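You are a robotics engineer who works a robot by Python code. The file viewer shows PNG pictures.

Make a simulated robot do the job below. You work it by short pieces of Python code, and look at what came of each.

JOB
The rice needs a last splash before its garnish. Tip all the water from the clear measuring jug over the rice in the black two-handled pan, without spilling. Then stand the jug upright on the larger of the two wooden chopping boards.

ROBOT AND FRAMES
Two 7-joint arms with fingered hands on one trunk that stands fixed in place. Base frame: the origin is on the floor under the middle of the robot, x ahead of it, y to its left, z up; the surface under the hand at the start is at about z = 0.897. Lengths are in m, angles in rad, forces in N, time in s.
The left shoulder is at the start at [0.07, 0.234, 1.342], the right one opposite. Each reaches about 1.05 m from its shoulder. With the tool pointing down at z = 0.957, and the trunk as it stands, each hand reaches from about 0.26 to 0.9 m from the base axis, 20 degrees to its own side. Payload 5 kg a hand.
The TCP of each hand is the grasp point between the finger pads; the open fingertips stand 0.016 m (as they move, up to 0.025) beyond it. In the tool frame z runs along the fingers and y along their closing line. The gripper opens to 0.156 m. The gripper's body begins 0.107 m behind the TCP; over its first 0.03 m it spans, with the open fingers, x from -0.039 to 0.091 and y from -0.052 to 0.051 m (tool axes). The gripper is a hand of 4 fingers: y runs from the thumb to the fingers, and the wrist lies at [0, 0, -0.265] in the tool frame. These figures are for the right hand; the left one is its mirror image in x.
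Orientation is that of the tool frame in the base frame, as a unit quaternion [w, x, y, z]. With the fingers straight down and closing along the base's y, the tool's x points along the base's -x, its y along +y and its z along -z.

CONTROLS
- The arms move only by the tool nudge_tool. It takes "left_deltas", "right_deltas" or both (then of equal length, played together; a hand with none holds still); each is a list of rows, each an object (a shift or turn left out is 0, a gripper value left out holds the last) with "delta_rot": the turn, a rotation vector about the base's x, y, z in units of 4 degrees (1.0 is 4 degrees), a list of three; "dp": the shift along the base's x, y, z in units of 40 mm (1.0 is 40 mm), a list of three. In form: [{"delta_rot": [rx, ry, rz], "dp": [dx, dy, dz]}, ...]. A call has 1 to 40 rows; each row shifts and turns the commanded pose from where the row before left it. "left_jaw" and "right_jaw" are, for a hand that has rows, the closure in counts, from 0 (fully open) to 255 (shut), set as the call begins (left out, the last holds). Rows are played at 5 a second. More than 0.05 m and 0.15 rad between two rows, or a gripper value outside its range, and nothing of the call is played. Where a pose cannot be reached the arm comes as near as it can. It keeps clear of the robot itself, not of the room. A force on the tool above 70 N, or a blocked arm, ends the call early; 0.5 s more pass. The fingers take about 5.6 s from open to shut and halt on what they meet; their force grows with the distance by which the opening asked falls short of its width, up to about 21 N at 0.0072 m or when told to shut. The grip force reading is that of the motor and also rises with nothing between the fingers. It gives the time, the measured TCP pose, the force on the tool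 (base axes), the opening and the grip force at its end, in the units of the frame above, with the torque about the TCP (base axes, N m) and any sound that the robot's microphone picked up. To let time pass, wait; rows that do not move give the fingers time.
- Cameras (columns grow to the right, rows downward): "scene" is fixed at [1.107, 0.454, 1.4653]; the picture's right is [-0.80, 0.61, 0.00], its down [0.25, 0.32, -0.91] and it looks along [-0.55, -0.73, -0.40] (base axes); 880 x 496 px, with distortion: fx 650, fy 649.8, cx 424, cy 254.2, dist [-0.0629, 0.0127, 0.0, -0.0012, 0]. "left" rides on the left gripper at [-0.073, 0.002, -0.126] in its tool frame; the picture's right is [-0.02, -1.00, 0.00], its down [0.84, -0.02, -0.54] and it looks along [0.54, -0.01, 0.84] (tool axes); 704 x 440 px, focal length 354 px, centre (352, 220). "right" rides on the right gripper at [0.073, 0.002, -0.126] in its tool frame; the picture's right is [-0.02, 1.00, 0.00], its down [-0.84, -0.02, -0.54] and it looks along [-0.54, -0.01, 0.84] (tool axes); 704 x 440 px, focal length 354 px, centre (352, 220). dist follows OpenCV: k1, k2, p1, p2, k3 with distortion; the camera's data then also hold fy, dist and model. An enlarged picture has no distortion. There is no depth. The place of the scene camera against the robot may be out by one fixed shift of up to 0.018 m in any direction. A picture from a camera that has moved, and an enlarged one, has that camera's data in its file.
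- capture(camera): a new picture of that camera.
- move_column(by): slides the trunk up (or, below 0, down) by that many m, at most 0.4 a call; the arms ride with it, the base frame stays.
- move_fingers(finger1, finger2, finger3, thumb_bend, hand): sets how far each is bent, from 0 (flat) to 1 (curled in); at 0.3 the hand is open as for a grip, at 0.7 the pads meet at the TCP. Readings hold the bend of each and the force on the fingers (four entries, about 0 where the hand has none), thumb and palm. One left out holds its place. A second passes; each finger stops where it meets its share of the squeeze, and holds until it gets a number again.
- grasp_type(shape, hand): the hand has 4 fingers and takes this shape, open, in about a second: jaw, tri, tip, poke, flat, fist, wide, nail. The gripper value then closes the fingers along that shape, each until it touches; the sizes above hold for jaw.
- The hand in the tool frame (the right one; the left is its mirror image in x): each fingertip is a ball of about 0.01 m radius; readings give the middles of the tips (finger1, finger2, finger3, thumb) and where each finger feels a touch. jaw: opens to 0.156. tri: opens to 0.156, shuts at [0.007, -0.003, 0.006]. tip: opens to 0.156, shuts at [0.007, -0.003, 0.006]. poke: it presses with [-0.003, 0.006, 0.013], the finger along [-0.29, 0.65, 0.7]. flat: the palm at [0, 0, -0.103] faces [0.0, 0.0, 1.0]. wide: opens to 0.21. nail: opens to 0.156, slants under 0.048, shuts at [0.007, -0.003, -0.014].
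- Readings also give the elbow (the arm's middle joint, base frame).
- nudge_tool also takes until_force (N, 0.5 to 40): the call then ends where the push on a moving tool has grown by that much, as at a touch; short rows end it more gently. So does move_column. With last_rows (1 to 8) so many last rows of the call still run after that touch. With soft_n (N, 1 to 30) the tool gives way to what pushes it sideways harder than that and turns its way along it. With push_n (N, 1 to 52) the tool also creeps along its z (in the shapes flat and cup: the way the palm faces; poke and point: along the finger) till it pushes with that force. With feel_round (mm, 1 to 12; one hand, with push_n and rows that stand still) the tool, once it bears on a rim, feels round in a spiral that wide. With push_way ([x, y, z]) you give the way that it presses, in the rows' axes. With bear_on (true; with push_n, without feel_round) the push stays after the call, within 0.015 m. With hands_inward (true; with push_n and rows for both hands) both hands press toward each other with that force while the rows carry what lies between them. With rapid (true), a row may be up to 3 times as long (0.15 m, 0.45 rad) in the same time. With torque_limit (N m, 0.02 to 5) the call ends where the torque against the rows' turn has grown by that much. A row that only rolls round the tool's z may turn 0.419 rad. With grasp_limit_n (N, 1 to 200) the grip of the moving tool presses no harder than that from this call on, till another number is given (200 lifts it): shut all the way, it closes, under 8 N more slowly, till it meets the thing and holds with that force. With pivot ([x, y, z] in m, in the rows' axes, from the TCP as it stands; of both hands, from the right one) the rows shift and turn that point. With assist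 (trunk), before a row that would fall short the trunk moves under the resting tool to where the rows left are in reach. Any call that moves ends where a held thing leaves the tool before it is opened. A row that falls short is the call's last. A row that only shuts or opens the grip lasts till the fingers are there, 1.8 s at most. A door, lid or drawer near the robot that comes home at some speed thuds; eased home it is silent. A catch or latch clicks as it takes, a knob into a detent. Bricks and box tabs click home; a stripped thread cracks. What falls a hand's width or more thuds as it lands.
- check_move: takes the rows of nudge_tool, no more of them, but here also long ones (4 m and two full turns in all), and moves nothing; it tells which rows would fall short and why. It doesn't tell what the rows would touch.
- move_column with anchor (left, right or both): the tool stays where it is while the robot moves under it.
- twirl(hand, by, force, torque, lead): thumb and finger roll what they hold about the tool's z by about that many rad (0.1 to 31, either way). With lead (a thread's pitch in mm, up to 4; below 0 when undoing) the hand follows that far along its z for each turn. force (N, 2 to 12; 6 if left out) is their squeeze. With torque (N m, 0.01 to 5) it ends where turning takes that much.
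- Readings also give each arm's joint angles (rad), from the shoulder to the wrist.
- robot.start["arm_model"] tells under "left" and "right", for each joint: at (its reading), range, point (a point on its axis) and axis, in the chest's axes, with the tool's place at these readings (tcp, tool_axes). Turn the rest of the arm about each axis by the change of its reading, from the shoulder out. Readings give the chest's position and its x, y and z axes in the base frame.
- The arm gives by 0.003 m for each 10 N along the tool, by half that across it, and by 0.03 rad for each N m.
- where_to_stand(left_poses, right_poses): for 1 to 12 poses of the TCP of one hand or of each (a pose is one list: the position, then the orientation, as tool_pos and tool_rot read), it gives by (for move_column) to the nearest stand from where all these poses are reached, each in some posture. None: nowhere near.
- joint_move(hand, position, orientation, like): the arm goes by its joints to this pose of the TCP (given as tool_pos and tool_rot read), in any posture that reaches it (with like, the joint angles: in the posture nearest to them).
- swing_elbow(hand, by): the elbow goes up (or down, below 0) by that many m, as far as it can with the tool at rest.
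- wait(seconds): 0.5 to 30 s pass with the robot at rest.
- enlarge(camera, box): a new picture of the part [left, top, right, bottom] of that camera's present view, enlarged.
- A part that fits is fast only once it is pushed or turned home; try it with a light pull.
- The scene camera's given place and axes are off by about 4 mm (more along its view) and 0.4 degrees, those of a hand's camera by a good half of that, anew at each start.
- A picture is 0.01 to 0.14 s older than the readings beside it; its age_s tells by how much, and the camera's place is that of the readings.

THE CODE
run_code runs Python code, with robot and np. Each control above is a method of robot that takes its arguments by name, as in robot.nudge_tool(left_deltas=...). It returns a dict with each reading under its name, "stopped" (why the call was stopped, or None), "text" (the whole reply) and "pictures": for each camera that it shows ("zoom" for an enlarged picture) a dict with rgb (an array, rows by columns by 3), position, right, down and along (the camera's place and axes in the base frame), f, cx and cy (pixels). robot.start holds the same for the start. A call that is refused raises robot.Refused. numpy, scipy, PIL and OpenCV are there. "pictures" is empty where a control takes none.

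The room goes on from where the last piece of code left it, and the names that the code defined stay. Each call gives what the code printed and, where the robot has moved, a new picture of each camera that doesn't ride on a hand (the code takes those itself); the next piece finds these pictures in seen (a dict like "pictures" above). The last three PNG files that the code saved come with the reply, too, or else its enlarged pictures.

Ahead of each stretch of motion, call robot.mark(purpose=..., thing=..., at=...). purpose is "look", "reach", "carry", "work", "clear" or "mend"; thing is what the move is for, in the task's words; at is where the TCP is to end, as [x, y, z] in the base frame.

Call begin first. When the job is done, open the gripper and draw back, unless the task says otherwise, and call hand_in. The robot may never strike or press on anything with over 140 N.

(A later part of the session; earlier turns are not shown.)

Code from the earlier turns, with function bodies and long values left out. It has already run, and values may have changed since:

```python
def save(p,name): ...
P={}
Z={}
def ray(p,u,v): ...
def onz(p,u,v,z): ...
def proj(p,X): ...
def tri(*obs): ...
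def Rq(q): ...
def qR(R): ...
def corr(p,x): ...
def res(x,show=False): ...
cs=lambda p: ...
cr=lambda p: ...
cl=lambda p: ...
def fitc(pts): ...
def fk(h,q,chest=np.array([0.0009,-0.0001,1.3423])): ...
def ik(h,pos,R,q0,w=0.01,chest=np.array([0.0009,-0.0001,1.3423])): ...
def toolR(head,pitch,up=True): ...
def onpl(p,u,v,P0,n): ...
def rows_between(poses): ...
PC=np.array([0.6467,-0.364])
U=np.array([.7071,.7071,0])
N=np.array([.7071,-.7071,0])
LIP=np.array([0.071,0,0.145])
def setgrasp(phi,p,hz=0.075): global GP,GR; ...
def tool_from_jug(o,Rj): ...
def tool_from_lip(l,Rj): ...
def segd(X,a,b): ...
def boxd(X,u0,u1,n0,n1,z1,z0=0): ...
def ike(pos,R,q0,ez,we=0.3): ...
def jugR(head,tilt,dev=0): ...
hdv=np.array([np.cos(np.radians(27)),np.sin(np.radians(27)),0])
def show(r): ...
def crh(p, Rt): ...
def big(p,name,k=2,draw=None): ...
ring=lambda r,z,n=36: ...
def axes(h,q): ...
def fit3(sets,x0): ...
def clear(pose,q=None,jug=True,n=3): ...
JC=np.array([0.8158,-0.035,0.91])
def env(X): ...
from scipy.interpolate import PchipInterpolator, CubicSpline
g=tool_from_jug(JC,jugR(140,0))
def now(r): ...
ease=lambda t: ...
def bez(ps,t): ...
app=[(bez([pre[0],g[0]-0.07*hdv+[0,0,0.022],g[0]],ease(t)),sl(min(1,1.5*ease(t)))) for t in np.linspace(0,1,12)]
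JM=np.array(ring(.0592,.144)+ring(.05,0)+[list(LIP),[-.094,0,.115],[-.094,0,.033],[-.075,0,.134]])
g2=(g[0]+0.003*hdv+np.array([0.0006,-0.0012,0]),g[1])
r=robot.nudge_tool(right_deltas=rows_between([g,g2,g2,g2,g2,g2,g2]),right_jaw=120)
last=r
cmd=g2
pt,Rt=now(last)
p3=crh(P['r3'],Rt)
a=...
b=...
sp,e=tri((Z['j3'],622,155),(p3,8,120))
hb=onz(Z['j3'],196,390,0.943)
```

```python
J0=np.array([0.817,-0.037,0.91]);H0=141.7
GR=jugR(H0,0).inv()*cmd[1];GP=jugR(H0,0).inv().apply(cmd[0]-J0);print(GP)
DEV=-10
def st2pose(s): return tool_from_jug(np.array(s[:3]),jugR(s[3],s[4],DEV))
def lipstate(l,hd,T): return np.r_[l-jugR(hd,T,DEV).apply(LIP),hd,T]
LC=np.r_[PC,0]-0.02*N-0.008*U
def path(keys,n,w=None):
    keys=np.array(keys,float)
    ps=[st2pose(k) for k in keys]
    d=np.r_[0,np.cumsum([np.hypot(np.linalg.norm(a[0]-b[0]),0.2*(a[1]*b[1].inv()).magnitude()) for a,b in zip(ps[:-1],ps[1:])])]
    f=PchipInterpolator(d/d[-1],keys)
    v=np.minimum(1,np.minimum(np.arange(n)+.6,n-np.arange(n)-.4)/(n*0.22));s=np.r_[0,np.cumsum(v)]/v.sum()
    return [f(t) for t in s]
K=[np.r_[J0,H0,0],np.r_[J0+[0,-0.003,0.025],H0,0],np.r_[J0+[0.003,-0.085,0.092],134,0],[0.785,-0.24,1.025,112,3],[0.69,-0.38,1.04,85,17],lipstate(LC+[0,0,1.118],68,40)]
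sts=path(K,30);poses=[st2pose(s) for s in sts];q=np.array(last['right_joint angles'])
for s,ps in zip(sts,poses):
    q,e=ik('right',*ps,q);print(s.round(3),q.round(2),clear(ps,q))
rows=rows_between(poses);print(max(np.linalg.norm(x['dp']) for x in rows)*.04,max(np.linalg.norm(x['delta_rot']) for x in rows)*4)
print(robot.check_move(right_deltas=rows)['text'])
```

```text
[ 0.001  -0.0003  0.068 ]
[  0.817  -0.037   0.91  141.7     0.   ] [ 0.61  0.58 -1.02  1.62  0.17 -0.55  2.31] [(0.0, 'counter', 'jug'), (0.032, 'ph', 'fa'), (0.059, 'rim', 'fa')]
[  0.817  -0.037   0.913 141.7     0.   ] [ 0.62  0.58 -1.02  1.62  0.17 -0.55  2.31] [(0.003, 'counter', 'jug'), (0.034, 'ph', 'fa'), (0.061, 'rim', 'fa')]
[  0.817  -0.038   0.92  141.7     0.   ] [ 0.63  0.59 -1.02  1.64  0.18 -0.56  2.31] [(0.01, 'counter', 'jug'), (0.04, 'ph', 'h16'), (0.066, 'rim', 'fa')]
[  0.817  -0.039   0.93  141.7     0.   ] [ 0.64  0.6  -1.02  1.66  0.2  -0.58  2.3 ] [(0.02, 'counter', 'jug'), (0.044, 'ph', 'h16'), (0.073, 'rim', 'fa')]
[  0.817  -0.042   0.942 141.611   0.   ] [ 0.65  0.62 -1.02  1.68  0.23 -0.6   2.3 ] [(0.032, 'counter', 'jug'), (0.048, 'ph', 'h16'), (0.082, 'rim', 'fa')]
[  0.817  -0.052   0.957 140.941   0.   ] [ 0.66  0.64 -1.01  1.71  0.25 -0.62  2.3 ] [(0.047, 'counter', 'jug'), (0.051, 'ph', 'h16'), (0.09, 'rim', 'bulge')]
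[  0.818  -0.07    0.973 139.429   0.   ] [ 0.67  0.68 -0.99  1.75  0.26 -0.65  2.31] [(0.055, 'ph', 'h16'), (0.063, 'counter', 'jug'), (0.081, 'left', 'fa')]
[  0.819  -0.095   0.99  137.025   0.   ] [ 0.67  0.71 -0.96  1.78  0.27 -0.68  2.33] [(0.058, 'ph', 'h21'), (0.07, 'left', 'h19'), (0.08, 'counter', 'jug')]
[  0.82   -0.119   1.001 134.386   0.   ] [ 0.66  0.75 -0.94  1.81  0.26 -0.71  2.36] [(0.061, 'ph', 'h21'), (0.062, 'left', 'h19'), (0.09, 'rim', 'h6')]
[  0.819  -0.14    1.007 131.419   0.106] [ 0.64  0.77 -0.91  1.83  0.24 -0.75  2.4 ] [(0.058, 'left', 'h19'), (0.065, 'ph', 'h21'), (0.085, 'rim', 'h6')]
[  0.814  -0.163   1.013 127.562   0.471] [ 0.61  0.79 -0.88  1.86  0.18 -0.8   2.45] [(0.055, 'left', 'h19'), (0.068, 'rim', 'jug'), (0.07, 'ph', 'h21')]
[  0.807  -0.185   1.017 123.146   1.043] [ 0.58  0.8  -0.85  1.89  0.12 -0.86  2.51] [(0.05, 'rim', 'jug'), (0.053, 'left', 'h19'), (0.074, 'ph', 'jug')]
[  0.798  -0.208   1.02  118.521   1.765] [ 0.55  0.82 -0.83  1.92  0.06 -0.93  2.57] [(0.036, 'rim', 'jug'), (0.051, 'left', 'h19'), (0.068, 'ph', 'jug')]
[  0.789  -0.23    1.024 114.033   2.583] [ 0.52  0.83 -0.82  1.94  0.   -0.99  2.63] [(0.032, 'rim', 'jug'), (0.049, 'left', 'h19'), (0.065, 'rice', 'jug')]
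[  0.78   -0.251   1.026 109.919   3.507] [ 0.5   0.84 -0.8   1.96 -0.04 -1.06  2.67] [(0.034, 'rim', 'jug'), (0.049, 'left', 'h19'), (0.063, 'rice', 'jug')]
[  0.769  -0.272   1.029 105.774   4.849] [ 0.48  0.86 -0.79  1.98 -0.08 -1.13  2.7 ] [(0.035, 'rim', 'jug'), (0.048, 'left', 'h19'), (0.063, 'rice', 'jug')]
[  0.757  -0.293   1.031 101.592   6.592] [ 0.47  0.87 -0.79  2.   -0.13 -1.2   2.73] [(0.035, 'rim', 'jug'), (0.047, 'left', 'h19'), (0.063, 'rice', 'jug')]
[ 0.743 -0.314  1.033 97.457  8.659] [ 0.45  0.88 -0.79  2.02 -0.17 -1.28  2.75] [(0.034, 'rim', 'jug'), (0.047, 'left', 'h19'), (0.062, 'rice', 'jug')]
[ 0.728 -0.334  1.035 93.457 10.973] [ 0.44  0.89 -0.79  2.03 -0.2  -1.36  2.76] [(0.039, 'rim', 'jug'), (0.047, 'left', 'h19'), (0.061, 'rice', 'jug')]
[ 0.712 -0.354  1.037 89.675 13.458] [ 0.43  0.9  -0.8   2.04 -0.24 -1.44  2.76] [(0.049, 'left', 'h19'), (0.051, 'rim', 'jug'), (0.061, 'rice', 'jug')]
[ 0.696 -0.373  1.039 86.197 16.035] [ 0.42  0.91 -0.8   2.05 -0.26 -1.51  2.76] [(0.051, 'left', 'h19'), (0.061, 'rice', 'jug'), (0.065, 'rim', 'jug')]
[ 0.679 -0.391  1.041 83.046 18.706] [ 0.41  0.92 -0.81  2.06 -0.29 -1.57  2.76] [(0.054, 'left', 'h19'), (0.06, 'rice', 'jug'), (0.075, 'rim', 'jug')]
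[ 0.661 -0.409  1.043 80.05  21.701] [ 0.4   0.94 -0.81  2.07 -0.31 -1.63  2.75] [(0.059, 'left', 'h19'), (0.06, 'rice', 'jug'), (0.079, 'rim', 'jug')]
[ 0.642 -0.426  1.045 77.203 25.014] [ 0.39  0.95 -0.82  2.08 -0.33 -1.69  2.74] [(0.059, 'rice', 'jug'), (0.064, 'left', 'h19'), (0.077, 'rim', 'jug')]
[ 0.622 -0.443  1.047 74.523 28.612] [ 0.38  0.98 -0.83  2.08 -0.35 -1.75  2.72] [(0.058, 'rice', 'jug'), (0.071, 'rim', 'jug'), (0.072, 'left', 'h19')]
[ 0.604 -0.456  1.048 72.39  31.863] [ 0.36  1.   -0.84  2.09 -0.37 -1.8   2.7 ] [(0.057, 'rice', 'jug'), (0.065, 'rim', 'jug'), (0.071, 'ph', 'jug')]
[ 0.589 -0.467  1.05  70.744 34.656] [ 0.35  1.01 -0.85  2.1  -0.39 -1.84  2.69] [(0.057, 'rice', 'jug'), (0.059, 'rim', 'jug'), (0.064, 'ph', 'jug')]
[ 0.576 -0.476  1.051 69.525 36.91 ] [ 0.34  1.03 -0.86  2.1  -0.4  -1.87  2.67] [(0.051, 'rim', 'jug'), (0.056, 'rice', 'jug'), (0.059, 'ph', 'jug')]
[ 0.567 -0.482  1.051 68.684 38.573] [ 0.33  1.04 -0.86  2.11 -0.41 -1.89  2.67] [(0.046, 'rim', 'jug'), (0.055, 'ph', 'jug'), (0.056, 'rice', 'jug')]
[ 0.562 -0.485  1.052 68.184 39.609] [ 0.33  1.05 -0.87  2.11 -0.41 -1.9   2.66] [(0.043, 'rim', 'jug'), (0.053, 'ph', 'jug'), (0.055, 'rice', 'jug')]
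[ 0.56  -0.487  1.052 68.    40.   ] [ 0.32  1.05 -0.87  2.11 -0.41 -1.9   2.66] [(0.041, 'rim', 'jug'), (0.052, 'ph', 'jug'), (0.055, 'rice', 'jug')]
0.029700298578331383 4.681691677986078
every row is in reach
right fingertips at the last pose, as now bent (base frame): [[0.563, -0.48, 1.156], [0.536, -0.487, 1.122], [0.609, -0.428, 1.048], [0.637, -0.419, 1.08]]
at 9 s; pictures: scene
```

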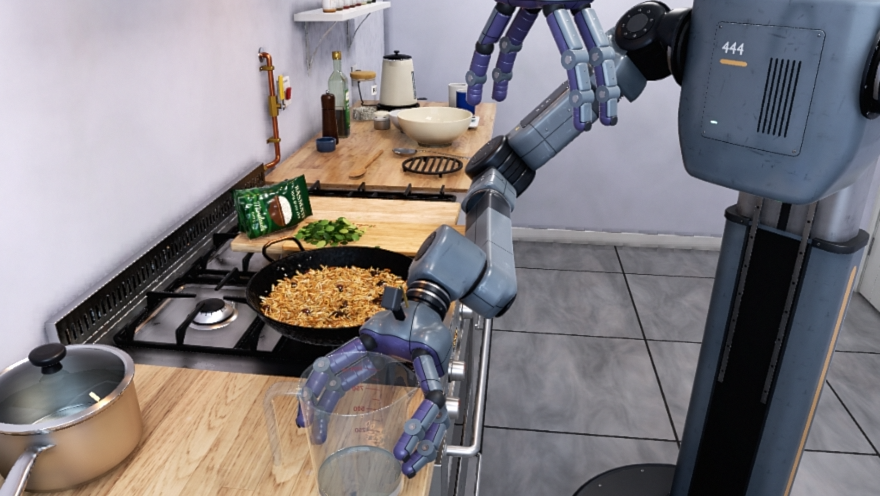

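```python
robot.mark(purpose='carry',thing='clear measuring jug',at=[float(x) for x in poses[-1][0]])
r=robot.nudge_tool(right_deltas=rows);show(r);last=r;cmd=poses[-1];cst=sts[-1];print(cmd[0],qR(cmd[1]))
def jugpose(r):
    p,R=now(r);Rj=R*GR.inv();return p-Rj.apply(GP),Rj
def look(box=[220,130,560,370]):
    P['r']=robot.capture(camera='right')['pictures']['right'];save(P['r'],'r.png')
    Z['s']=cs(robot.enlarge(camera='scene',box=box)['pictures']['zoom'])
    o,Rj=jugpose(last);big(Z['s'],'a.png',2,o+Rj.apply(JM))
look()
```

```text
None t 15.1
  right_tool_pos [0.5824, -0.4492, 1.1033]
  right_tool_rot [0.481, 0.764, -0.141, 0.407]
  right_wrist_force [0.1, 0.2, -2.5]
  right_torque [0.01, -0.03, 0.03]
  right_finger_gap 0.1028
  right_grip_force 21.2
  right_shape jaw
  right_bend [0.44, 0.45, 0.44, 0.43]
  right_finger forces [20.1, 18.9, 19.4, 0.0, 20.2, 0.0]
  right_fingertips [[0.0213, 0.0598, 0.0054], [-0.0219, 0.0584, 0.0061], [-0.0221, -0.0605, 0.0058], [0.0218, -0.0613, 0.0058]]
  right_touch [[0.0218, 0.0541, 0.0056], [-0.0211, 0.0533, 0.0073], [-0.0225, -0.0537, 0.0053], [0.0218, -0.0586, -0.0245]]
  right_joint angles [0.068, 0.792, -0.531, 2.072, -0.668, -1.777, 2.424]
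  right_elbow [0.1172, -0.4708, 1.0893]
  chest position [0.001, -0.0, 1.3422]
[ 0.5832 -0.4488  1.1033] [-0.4829046453418998, -0.762477367687947, 0.14088853518677366, -0.4069174215044108]
at 15 s; pictures: scene, r.png, a.png
```

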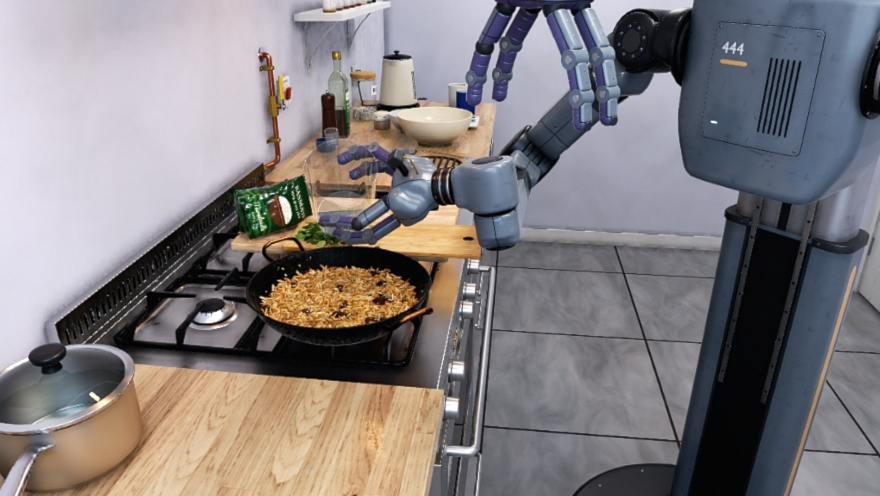

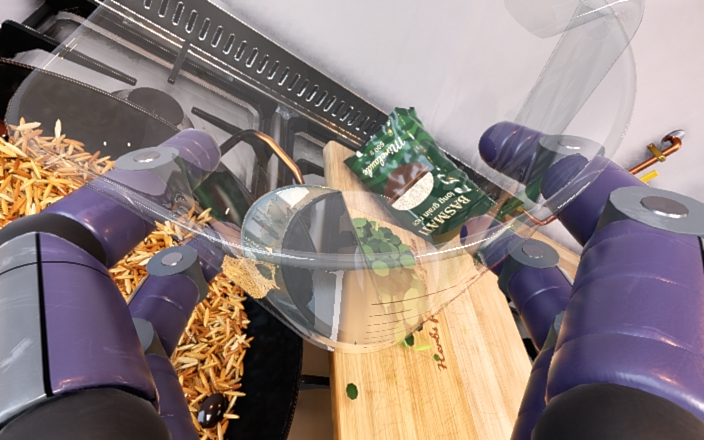

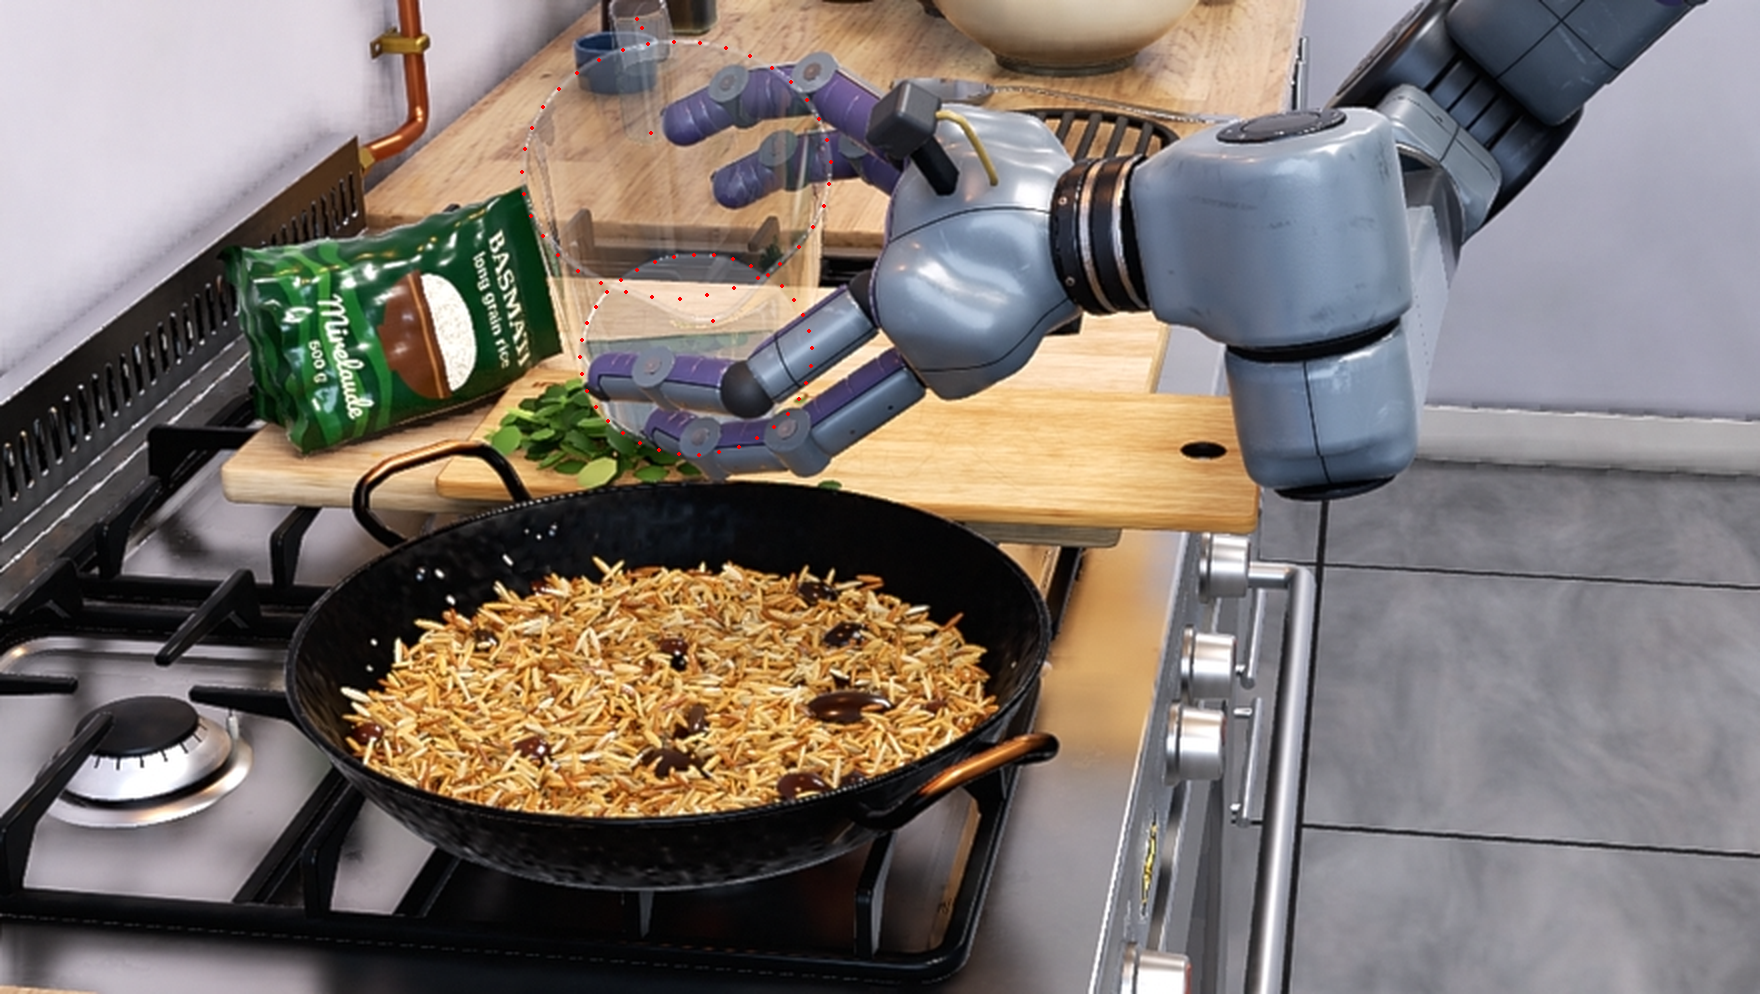

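```python
Tf=PchipInterpolator([0,1,4,8,12,26,32,34],[40,41.5,52,63,69,90,104,106]);zf=PchipInterpolator([40,55,68,80,90,106],[1.118,1.084,1.056,1.043,1.045,1.058])
sts=[lipstate(LC+[0,0,float(zf(Tf(i)))],68-2*min(1,i/12),float(Tf(i))) for i in range(35)]
poses=[st2pose(s) for s in sts];q=np.array(last['right_joint angles']);mn=1
for i,(s,ps) in enumerate(zip(sts,poses)):
    q,e=ik('right',*ps,q);c=clear(ps,q);mn=min(mn,c[0][0])
    if i%3==1:print(s.round(3),q.round(2),c)
rows=rows_between(poses+[poses[-1]]*6)
ck=robot.check_move(right_deltas=rows)['text'];print(ck,mn)
if mn>0.02 and ck.startswith('every row'):
    robot.mark(purpose='work',thing='water from the clear measuring jug over the rice',at=[float(x) for x in poses[-1][0]])
    r=robot.nudge_tool(right_deltas=rows);show(r);last=r;cmd=poses[-1];cst=sts[-1];print(cmd[0]);look()
```

```text
[ 0.558 -0.488  1.052 67.833 41.5  ] [ 0.07  0.8  -0.54  2.06 -0.68 -1.78  2.41] [(0.039, 'rim', 'jug'), (0.051, 'ph', 'jug'), (0.055, 'rice', 'jug')]
[ 0.552 -0.495  1.056 67.333 52.   ] [ 0.11  0.81 -0.62  1.99 -0.75 -1.82  2.32] [(0.03, 'rim', 'jug'), (0.05, 'ph', 'jug'), (0.054, 'rice', 'jug')]
[ 0.549 -0.497  1.061 66.833 60.77 ] [ 0.14  0.82 -0.69  1.93 -0.81 -1.84  2.23] [(0.027, 'rim', 'jug'), (0.046, 'rice', 'h1'), (0.049, 'ph', 'jug')]
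[ 0.548 -0.496  1.064 66.333 66.221] [ 0.17  0.82 -0.73  1.9  -0.85 -1.85  2.17] [(0.027, 'rim', 'jug'), (0.042, 'rice', 'h2'), (0.05, 'ph', 'jug')]
[ 0.548 -0.495  1.07  66.    70.475] [ 0.18  0.82 -0.76  1.87 -0.88 -1.86  2.12] [(0.031, 'rim', 'jug'), (0.04, 'rice', 'h2'), (0.052, 'small', 'bulge')]
[ 0.549 -0.494  1.076 66.    74.689] [ 0.2   0.82 -0.79  1.85 -0.91 -1.87  2.07] [(0.032, 'rim', 'h16'), (0.039, 'rice', 'h2'), (0.048, 'hob', 'bulge')]
[ 0.55  -0.492  1.084 66.    78.834] [ 0.22  0.83 -0.81  1.83 -0.93 -1.87  2.02] [(0.03, 'rim', 'h16'), (0.04, 'rice', 'h2'), (0.042, 'hob', 'bulge')]
[ 0.552 -0.489  1.096 66.    83.223] [ 0.24  0.83 -0.83  1.82 -0.95 -1.87  1.96] [(0.032, 'rim', 'h16'), (0.039, 'hob', 'bulge'), (0.046, 'rice', 'h2')]
[ 0.555 -0.484  1.11  66.    88.172] [ 0.26  0.84 -0.86  1.81 -0.98 -1.87  1.88] [(0.035, 'rim', 'h16'), (0.037, 'hob', 'bulge'), (0.046, 'small', 'bulge')]
[ 0.56  -0.477  1.129 66.    94.718] [ 0.29  0.86 -0.89  1.8  -1.02 -1.87  1.78] [(0.032, 'rim', 'bulge'), (0.035, 'hob', 'bulge'), (0.046, 'small', 'bulge')]
[  0.566  -0.467   1.153  66.    102.313] [ 0.32  0.87 -0.92  1.8  -1.05 -1.85  1.66] [(0.027, 'rim', 'bulge'), (0.037, 'hob', 'bulge'), (0.046, 'small', 'bulge')]
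[  0.57   -0.462   1.165  66.    106.   ] [ 0.33  0.88 -0.94  1.8  -1.07 -1.84  1.6 ] [(0.025, 'rim', 'bulge'), (0.039, 'hob', 'bulge'), (0.047, 'small', 'bulge')]
every row is in reach
right fingertips at the last pose, as now bent (base frame): [[0.624, -0.38, 1.2], [0.587, -0.402, 1.205], [0.594, -0.446, 1.094], [0.632, -0.425, 1.087]] 0.025
None t 23.2
  right_tool_pos [0.6073, -0.4084, 1.1436]
  right_tool_rot [0.801, 0.538, 0.198, 0.172]
  right_wrist_force [-0.1, -0.3, -1.7]
  right_mean force [-0.14, 0.06, -1.68]
  right_torque [0.04, 0.01, -0.01]
  right_finger_gap 0.1027
  right_grip_force 20.7
  right_shape jaw
  right_bend [0.44, 0.45, 0.44, 0.43]
  right_finger forces [20.3, 19.0, 19.2, 0.1, 20.5, 0.0]
  right_fingertips [[0.0213, 0.0598, 0.0054], [-0.0219, 0.0584, 0.0061], [-0.0221, -0.0605, 0.0058], [0.0218, -0.0613, 0.0058]]
  right_touch [[0.0224, 0.0541, 0.0046], [-0.0212, 0.0535, 0.0068], [-0.0217, -0.0542, 0.0048], [0.0215, -0.0587, -0.0239]]
  right_joint angles [0.204, 0.792, -0.759, 1.789, -1.187, -1.747, 1.552]
  right_elbow [0.1459, -0.4686, 1.0876]
  chest position [0.0011, -0.0001, 1.3424]
[ 0.6064 -0.4081  1.1455]
at 23 s; pictures: scene, r.png, a.png
```

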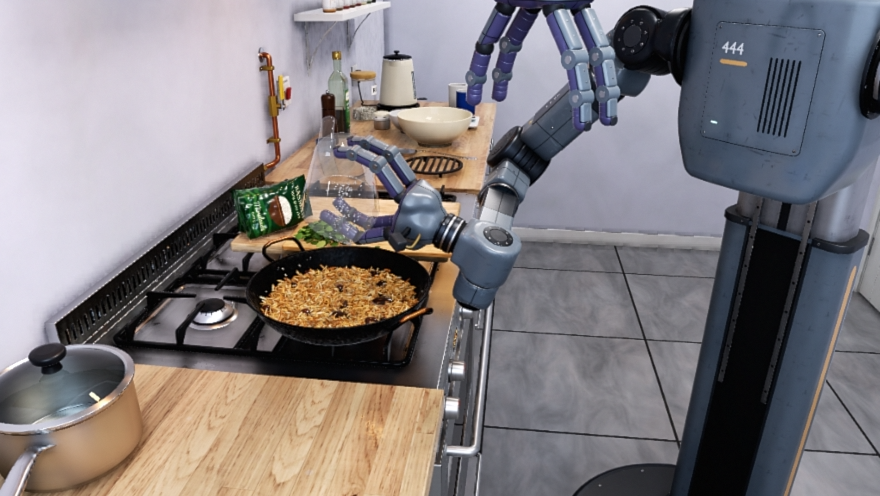

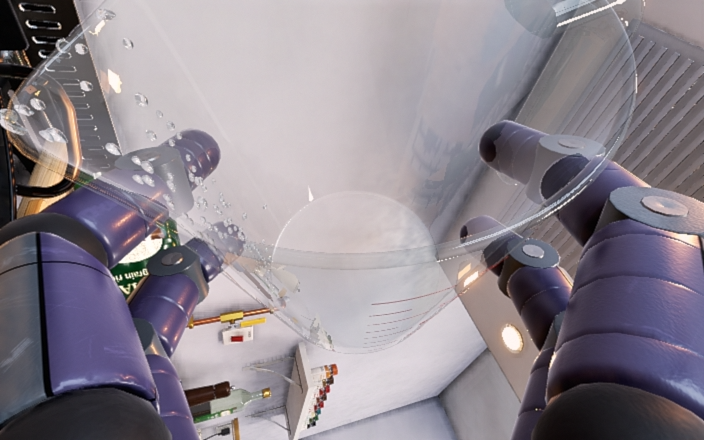

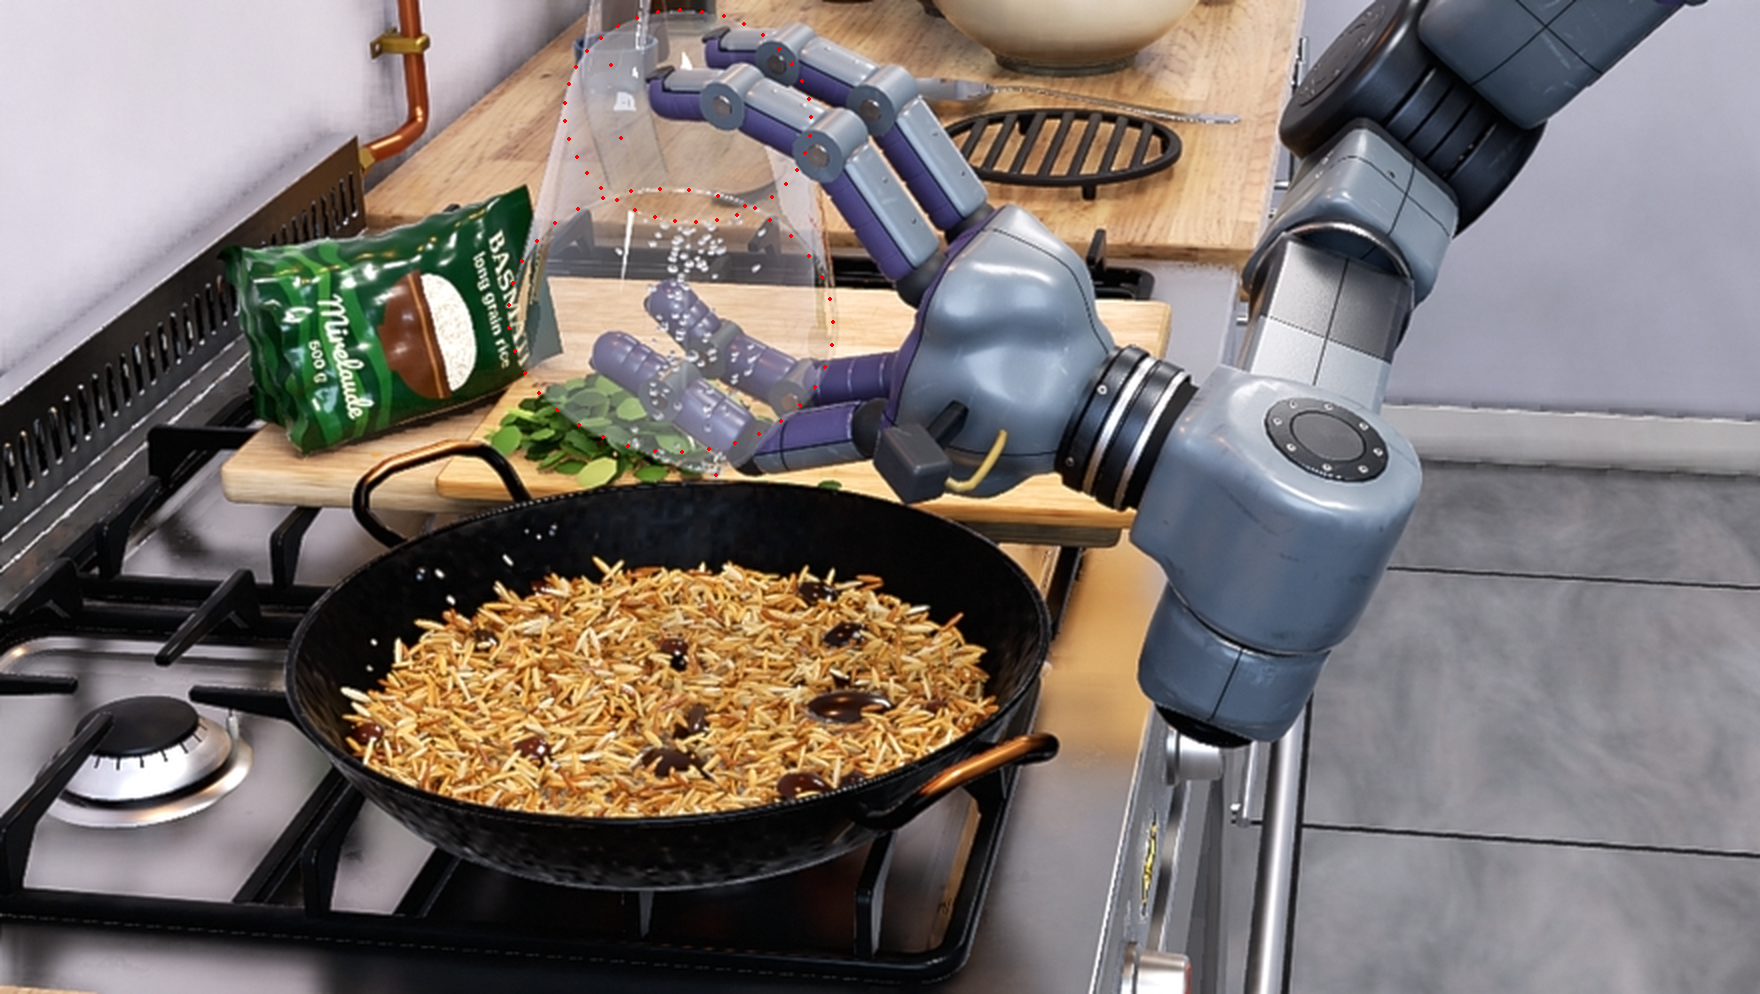

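```python
BP=-0.224*U+0.745*N;HD=98
K=[cst,lipstate(LC+[0,0,1.07],66,80),lipstate(LC+[-0.003,-0.012,1.125],69,48),[0.50,-0.59,1.055,80,12],np.r_[BP[:2]+[0.035,0.015],1.025,HD-3,0],np.r_[BP[:2],0.99,HD,0],np.r_[BP[:2],0.968,HD,0]]
sts=path(K,32);poses=[st2pose(s) for s in sts];q=np.array(last['right_joint angles'])
for i,(s,ps) in enumerate(zip(sts,poses)):
    q,e=ike(*ps,q,1.09)
    if i%2==0:print(s.round(3),q.round(2),round(e,3),clear(ps,q))
rows=rows_between(poses);print(max(np.linalg.norm(x['dp']) for x in rows)*.04,max(np.linalg.norm(x['delta_rot']) for x in rows)*4)
dn=st2pose(np.r_[BP[:2],0.956,HD,0]);fw=dn[1].apply([0,0,1]);fw[2]=0;fw/=np.linalg.norm(fw)
out=[dn,(dn[0]-0.06*fw+[0,0,0.02],dn[1]),(dn[0]-0.10*fw+[0,0,0.08],dn[1]),(dn[0]-0.11*fw+[0,0,0.16],dn[1])]
for ps in out:
    q,e=ik('right',*ps,q);print(ps[0],q.round(2),round(e,3),fk('right',q)[2][3],clear(ps,q,False))
print(robot.check_move(right_deltas=rows_between(poses+out))['text'])
```

```text
[  0.57   -0.462   1.165  66.    106.   ] [ 0.2   0.79 -0.76  1.79 -1.18 -1.74  1.55] 0.0 [(0.024, 'rim', 'bulge'), (0.038, 'hob', 'bulge'), (0.047, 'small', 'bulge')]
[  0.568  -0.465   1.16   66.    103.97 ] [ 0.2   0.79 -0.76  1.8  -1.17 -1.76  1.58] 0.0 [(0.025, 'rim', 'bulge'), (0.039, 'hob', 'bulge'), (0.048, 'small', 'bulge')]
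[ 0.561 -0.473  1.147 66.    98.207] [ 0.2   0.79 -0.76  1.81 -1.13 -1.78  1.67] 0.0 [(0.029, 'rim', 'bulge'), (0.042, 'hob', 'bulge'), (0.049, 'small', 'bulge')]
[ 0.553 -0.484  1.128 66.    88.591] [ 0.19  0.8  -0.74  1.84 -1.05 -1.82  1.81] 0.0 [(0.034, 'rim', 'bulge'), (0.052, 'hob', 'bulge'), (0.053, 'small', 'bulge')]
[ 0.551 -0.494  1.108 66.099 75.349] [ 0.18  0.8  -0.7   1.89 -0.94 -1.84  1.98] 0.0 [(0.043, 'rim', 'bulge'), (0.065, 'small', 'bulge'), (0.07, 'rice', 'h2')]
[ 0.553 -0.499  1.091 67.293 60.702] [ 0.13  0.8  -0.62  1.98 -0.83 -1.82  2.15] 0.0 [(0.057, 'rim', 'jug'), (0.068, 'ph', 'jug'), (0.077, 'rice', 'h1')]
[ 0.555 -0.507  1.08  69.071 47.539] [ 0.03  0.81 -0.48  2.08 -0.72 -1.75  2.29] 0.0 [(0.052, 'rim', 'jug'), (0.06, 'ph', 'jug'), (0.08, 'herbs', 'jug')]
[ 0.549 -0.522  1.072 71.252 36.104] [-0.14  0.8  -0.27  2.19 -0.63 -1.63  2.39] 0.0 [(0.051, 'rim', 'jug'), (0.052, 'ph', 'jug'), (0.07, 'herbs', 'jug')]
[ 0.534 -0.546  1.066 74.097 25.512] [-0.38  0.74  0.01  2.31 -0.52 -1.44  2.44] 0.0 [(0.053, 'ph', 'jug'), (0.056, 'bag', 'jug'), (0.057, 'rim', 'jug')]
[ 0.515 -0.572  1.06  77.426 16.694] [-0.57  0.63  0.27  2.4  -0.36 -1.22  2.41] 0.0 [(0.048, 'bag', 'jug'), (0.051, 'herbs', 'jug'), (0.066, 'ph', 'jug')]
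[ 0.494 -0.597  1.053 81.145 10.427] [-0.68  0.5   0.47  2.44 -0.16 -1.03  2.29] 0.0 [(0.044, 'bag', 'jug'), (0.049, 'herbs', 'jug'), (0.076, 'small', 'jug')]
[ 0.465 -0.625  1.045 86.16   5.109] [-0.75  0.37  0.68  2.46  0.19 -0.87  2.05] 0.0 [(0.036, 'bag', 'jug'), (0.046, 'herbs', 'jug'), (0.073, 'small', 'jug')]
[ 0.431 -0.653  1.036 91.519  1.176] [-0.77  0.28  0.88  2.44  0.63 -0.83  1.71] 0.0 [(0.04, 'herbs', 'jug'), (0.049, 'bag', 'jug'), (0.067, 'small', 'jug')]
[ 0.397 -0.673  1.022 95.593  0.   ] [-0.78  0.22  1.02  2.4   0.95 -0.84  1.43] 0.0 [(0.044, 'herbs', 'jug'), (0.054, 'small', 'jug'), (0.059, 'bag', 'jug')]
[ 0.37  -0.685  0.997 97.882  0.   ] [-0.79  0.17  1.08  2.35  1.12 -0.84  1.23] 0.0 [(0.044, 'small', 'jug'), (0.063, 'herbs', 'h0'), (0.074, 'bag', 'jug')]
[ 0.368 -0.685  0.977 98.     0.   ] [-0.79  0.16  1.05  2.32  1.13 -0.81  1.19] 0.0 [(0.036, 'small', 'jug'), (0.054, 'herbs', 'h0'), (0.074, 'bag', 'jug')]
[ 0.368 -0.685  0.968 98.     0.   ] [-0.79  0.15  1.04  2.31  1.13 -0.79  1.18] 0.0 [(0.034, 'small', 'jug'), (0.052, 'herbs', 'h0'), (0.068, 'hob', 'jug')]
0.024626739003853242 7.37180559750762
[ 0.3685 -0.6842  1.024 ] [-0.79  0.14  1.02  2.29  1.13 -0.77  1.16] 0.0 [-0.1615 -0.3119  1.0884] [(0.029, 'small', 'h0'), (0.05, 'herbs', 'h0'), (0.088, 'hob', 'h4')]
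[ 0.311  -0.6669  1.044 ] [-0.88  0.02  1.14  2.39  1.29 -0.82  1.05] 0.0 [-0.1916 -0.2691  1.1089] [(0.063, 'small', 'h0'), (0.104, 'herbs', 'h8'), (0.108, 'hob', 'h4')]
[ 0.2727 -0.6555  1.104 ] [-0.94 -0.04  1.33  2.5   1.45 -0.91  1.06] 0.0 [-0.2092 -0.2502  1.128 ] [(0.121, 'small', 'h0'), (0.164, 'herbs', 'h0'), (0.168, 'hob', 'h4')]
[ 0.2632 -0.6526  1.184 ] [-1.15  0.05  1.54  2.51  1.71 -0.87  1.15] 0.032 [-0.2478 -0.285   1.1993] [(0.195, 'small', 'h0'), (0.22, 'herbs', 'h0'), (0.248, 'hob', 'h4')]
right hand would fall short: row 36 (row 36: joint 4, 6 at its end (1 is at the shoulder); short by 0.021 m and 0.0 rad; another posture of the arm reaches the last pose; with assist the robot looks for a place from which the rows are in reach)
right fingertips at the last pose, as now bent (base frame): [[0.26, -0.715, 1.2], [0.241, -0.708, 1.161], [0.276, -0.594, 1.161], [0.295, -0.598, 1.2]]
at 23 s; pictures: scene
```

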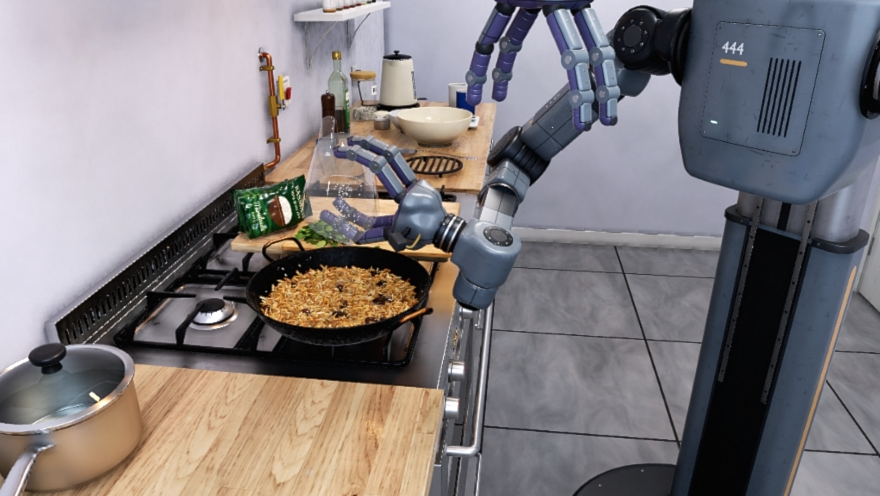

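```python
HD=104
K=[cst,lipstate(LC+[0,0,1.07],66,80),lipstate(LC+[-0.003,-0.012,1.125],69,48),[0.497,-0.59,1.052,82,12],np.r_[BP[:2]+[0.035,0.015],1.022,HD-4,0],np.r_[BP[:2],0.99,HD,0],np.r_[BP[:2],0.968,HD,0]]
sts=path(K,32);poses=[st2pose(s) for s in sts];q=np.array(last['right_joint angles']);cc=[]
for ps in poses:
    q,e=ike(*ps,q,1.09);cc.append(clear(ps,q)[0])
print(sorted(cc)[:2],sorted(cc[8:])[:6])
rows=rows_between(poses)
dn=st2pose(np.r_[BP[:2],0.956,HD,0]);fw=dn[1].apply([0,0,1]);fw[2]=0;fw/=np.linalg.norm(fw)
out=[dn,(dn[0]-0.06*fw+[0,0,0.015],dn[1]),(dn[0]-0.15*fw+[0,0,0.07],dn[1])]
ck=robot.check_move(right_deltas=rows_between(poses+out))['text'];print(ck)
if min(cc)[0]>0.02 and ck.startswith('every row'):
    robot.mark(purpose='carry',thing='clear measuring jug to the larger chopping board',at=[float(x) for x in dn[0]])
    r=robot.nudge_tool(right_deltas=rows);show(r);last=r;cmd=poses[-1];cst=sts[-1];print(cmd[0]);look([280,110,540,270])
```

```text
[(0.024, 'rim', 'bulge'), (0.024, 'rim', 'bulge')] [(0.032, 'bag', 'jug'), (0.033, 'bag', 'jug'), (0.035, 'small', 'jug'), (0.035, 'small', 'jug'), (0.036, 'herbs', 'jug'), (0.036, 'small', 'jug')]
every row is in reach
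right fingertips at the last pose, as now bent (base frame): [[0.225, -0.719, 1.111], [0.205, -0.714, 1.072], [0.227, -0.597, 1.072], [0.248, -0.599, 1.111]]
None t 30.1
  right_tool_pos [0.3678, -0.6849, 1.0343]
  right_tool_rot [0.05, 0.85, -0.082, 0.518]
  right_wrist_force [0.4, -0.1, -2.0]
  right_torque [-0.02, 0.0, 0.03]
  right_finger_gap 0.1027
  right_grip_force 20.4
  right_shape jaw
  right_bend [0.44, 0.45, 0.44, 0.43]
  right_finger forces [20.8, 19.5, 18.9, 0.0, 20.2, 0.1]
  right_fingertips [[0.0213, 0.0598, 0.0054], [-0.0219, 0.0584, 0.0061], [-0.0221, -0.0605, 0.0058], [0.0218, -0.0613, 0.0058]]
  right_touch [[0.021, 0.0538, 0.0044], [-0.0211, 0.0525, 0.0066], [-0.0217, -0.0536, 0.005], [0.0218, -0.0575, -0.0247]]
  right_joint angles [-0.838, 0.216, 1.086, 2.26, 1.325, -0.817, 1.044]
  right_elbow [-0.1679, -0.3364, 1.1052]
  chest position [0.0011, -0.0003, 1.3423]
[ 0.3684 -0.6842  1.036 ]
at 30 s; pictures: scene, r.png, a.png
```

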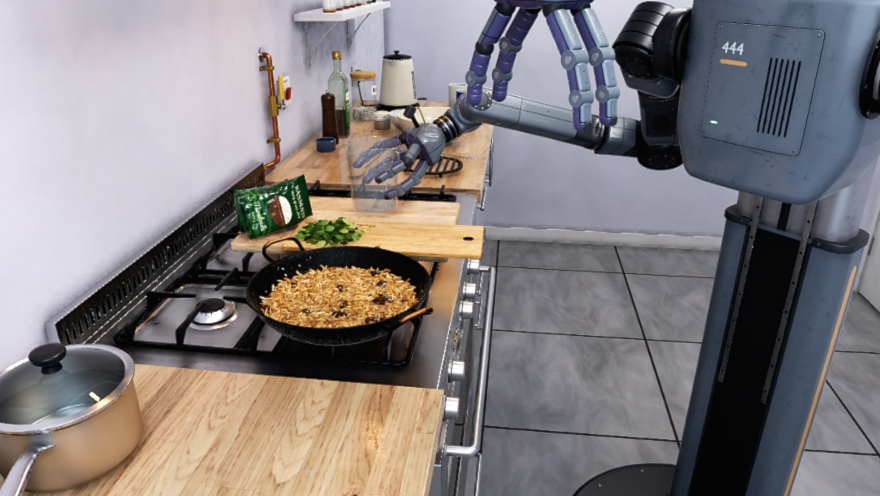

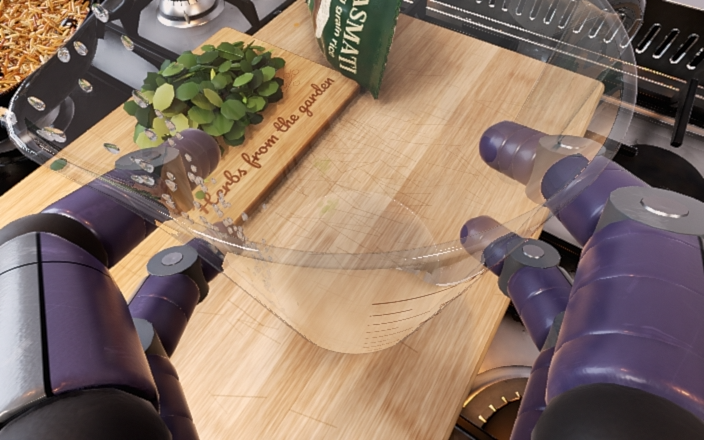

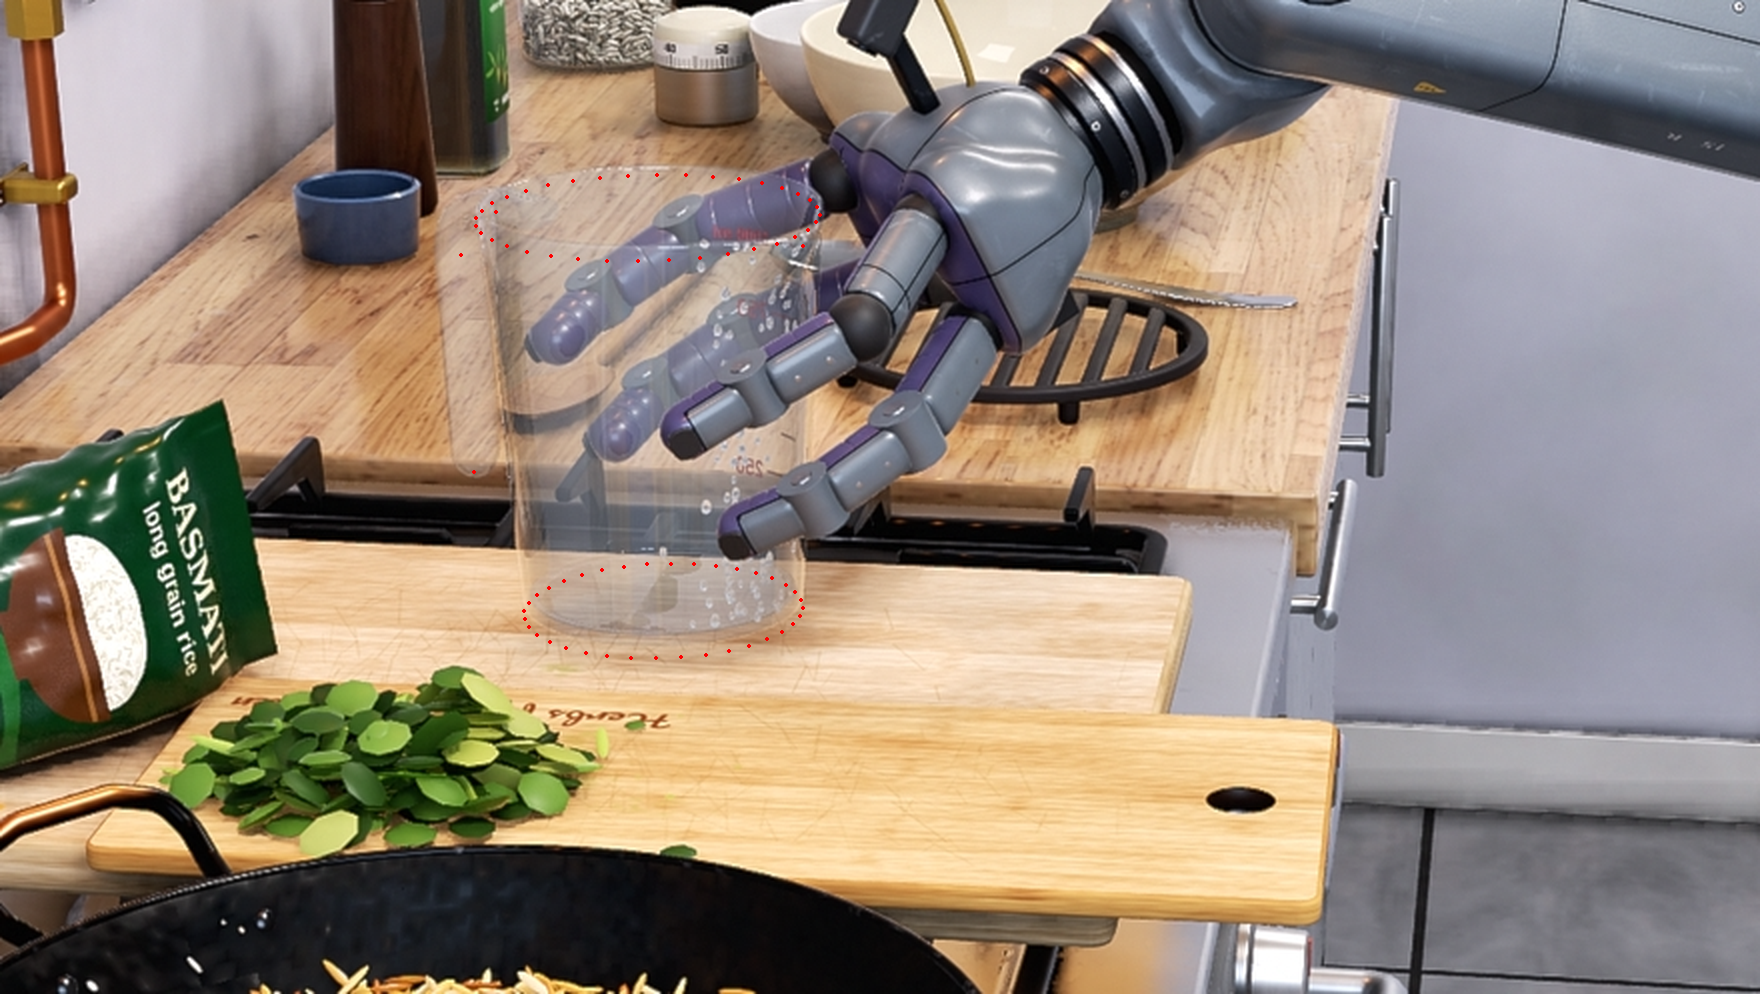

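```python
robot.mark(purpose='carry',thing='clear measuring jug to the larger chopping board',at=[float(x) for x in dn[0]])
r=robot.nudge_tool(right_deltas=[{'dp':[0,0,-d/40]} for d in [2.5,2.5,2]+[1.2]*12],until_force=2.5);show(r);last=r;print(jugpose(r)[0],jugpose(r)[1].apply([0,0,1]));look([280,110,540,270])
```

```text
stopped in row 10 (right hand): the force on the tool changed by as much as was asked; the commanded pose now lies on the row's line, as far along as the tool got t 32.5
  right_tool_pos [0.3679, -0.6849, 1.0243]
  right_tool_rot [0.051, 0.85, -0.081, 0.518]
  right_wrist_force [1.0, -1.0, 1.4]
  right_torque [-0.07, 0.03, 0.06]
  right_finger_gap 0.1027
  right_grip_force 21.5
  right_shape jaw
  right_bend [0.44, 0.45, 0.44, 0.43]
  right_finger forces [20.8, 19.5, 18.9, 0.1, 19.9, 0.0]
  right_fingertips [[0.0213, 0.0598, 0.0054], [-0.0219, 0.0584, 0.0061], [-0.0221, -0.0605, 0.0058], [0.0218, -0.0613, 0.0058]]
  right_touch [[0.0217, 0.0548, 0.0056], [-0.0204, 0.0535, 0.0071], [-0.0222, -0.0534, 0.0045], [0.0225, -0.0581, -0.0244]]
  right_joint angles [-0.833, 0.211, 1.068, 2.241, 1.323, -0.805, 1.019]
  right_elbow [-0.1689, -0.3353, 1.1021]
  chest position [0.0008, 0.0001, 1.3423]
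[ 0.3675 -0.686   0.9563] [0.0051 0.0018 1.    ]
at 32 s; pictures: scene, r.png, a.png
```

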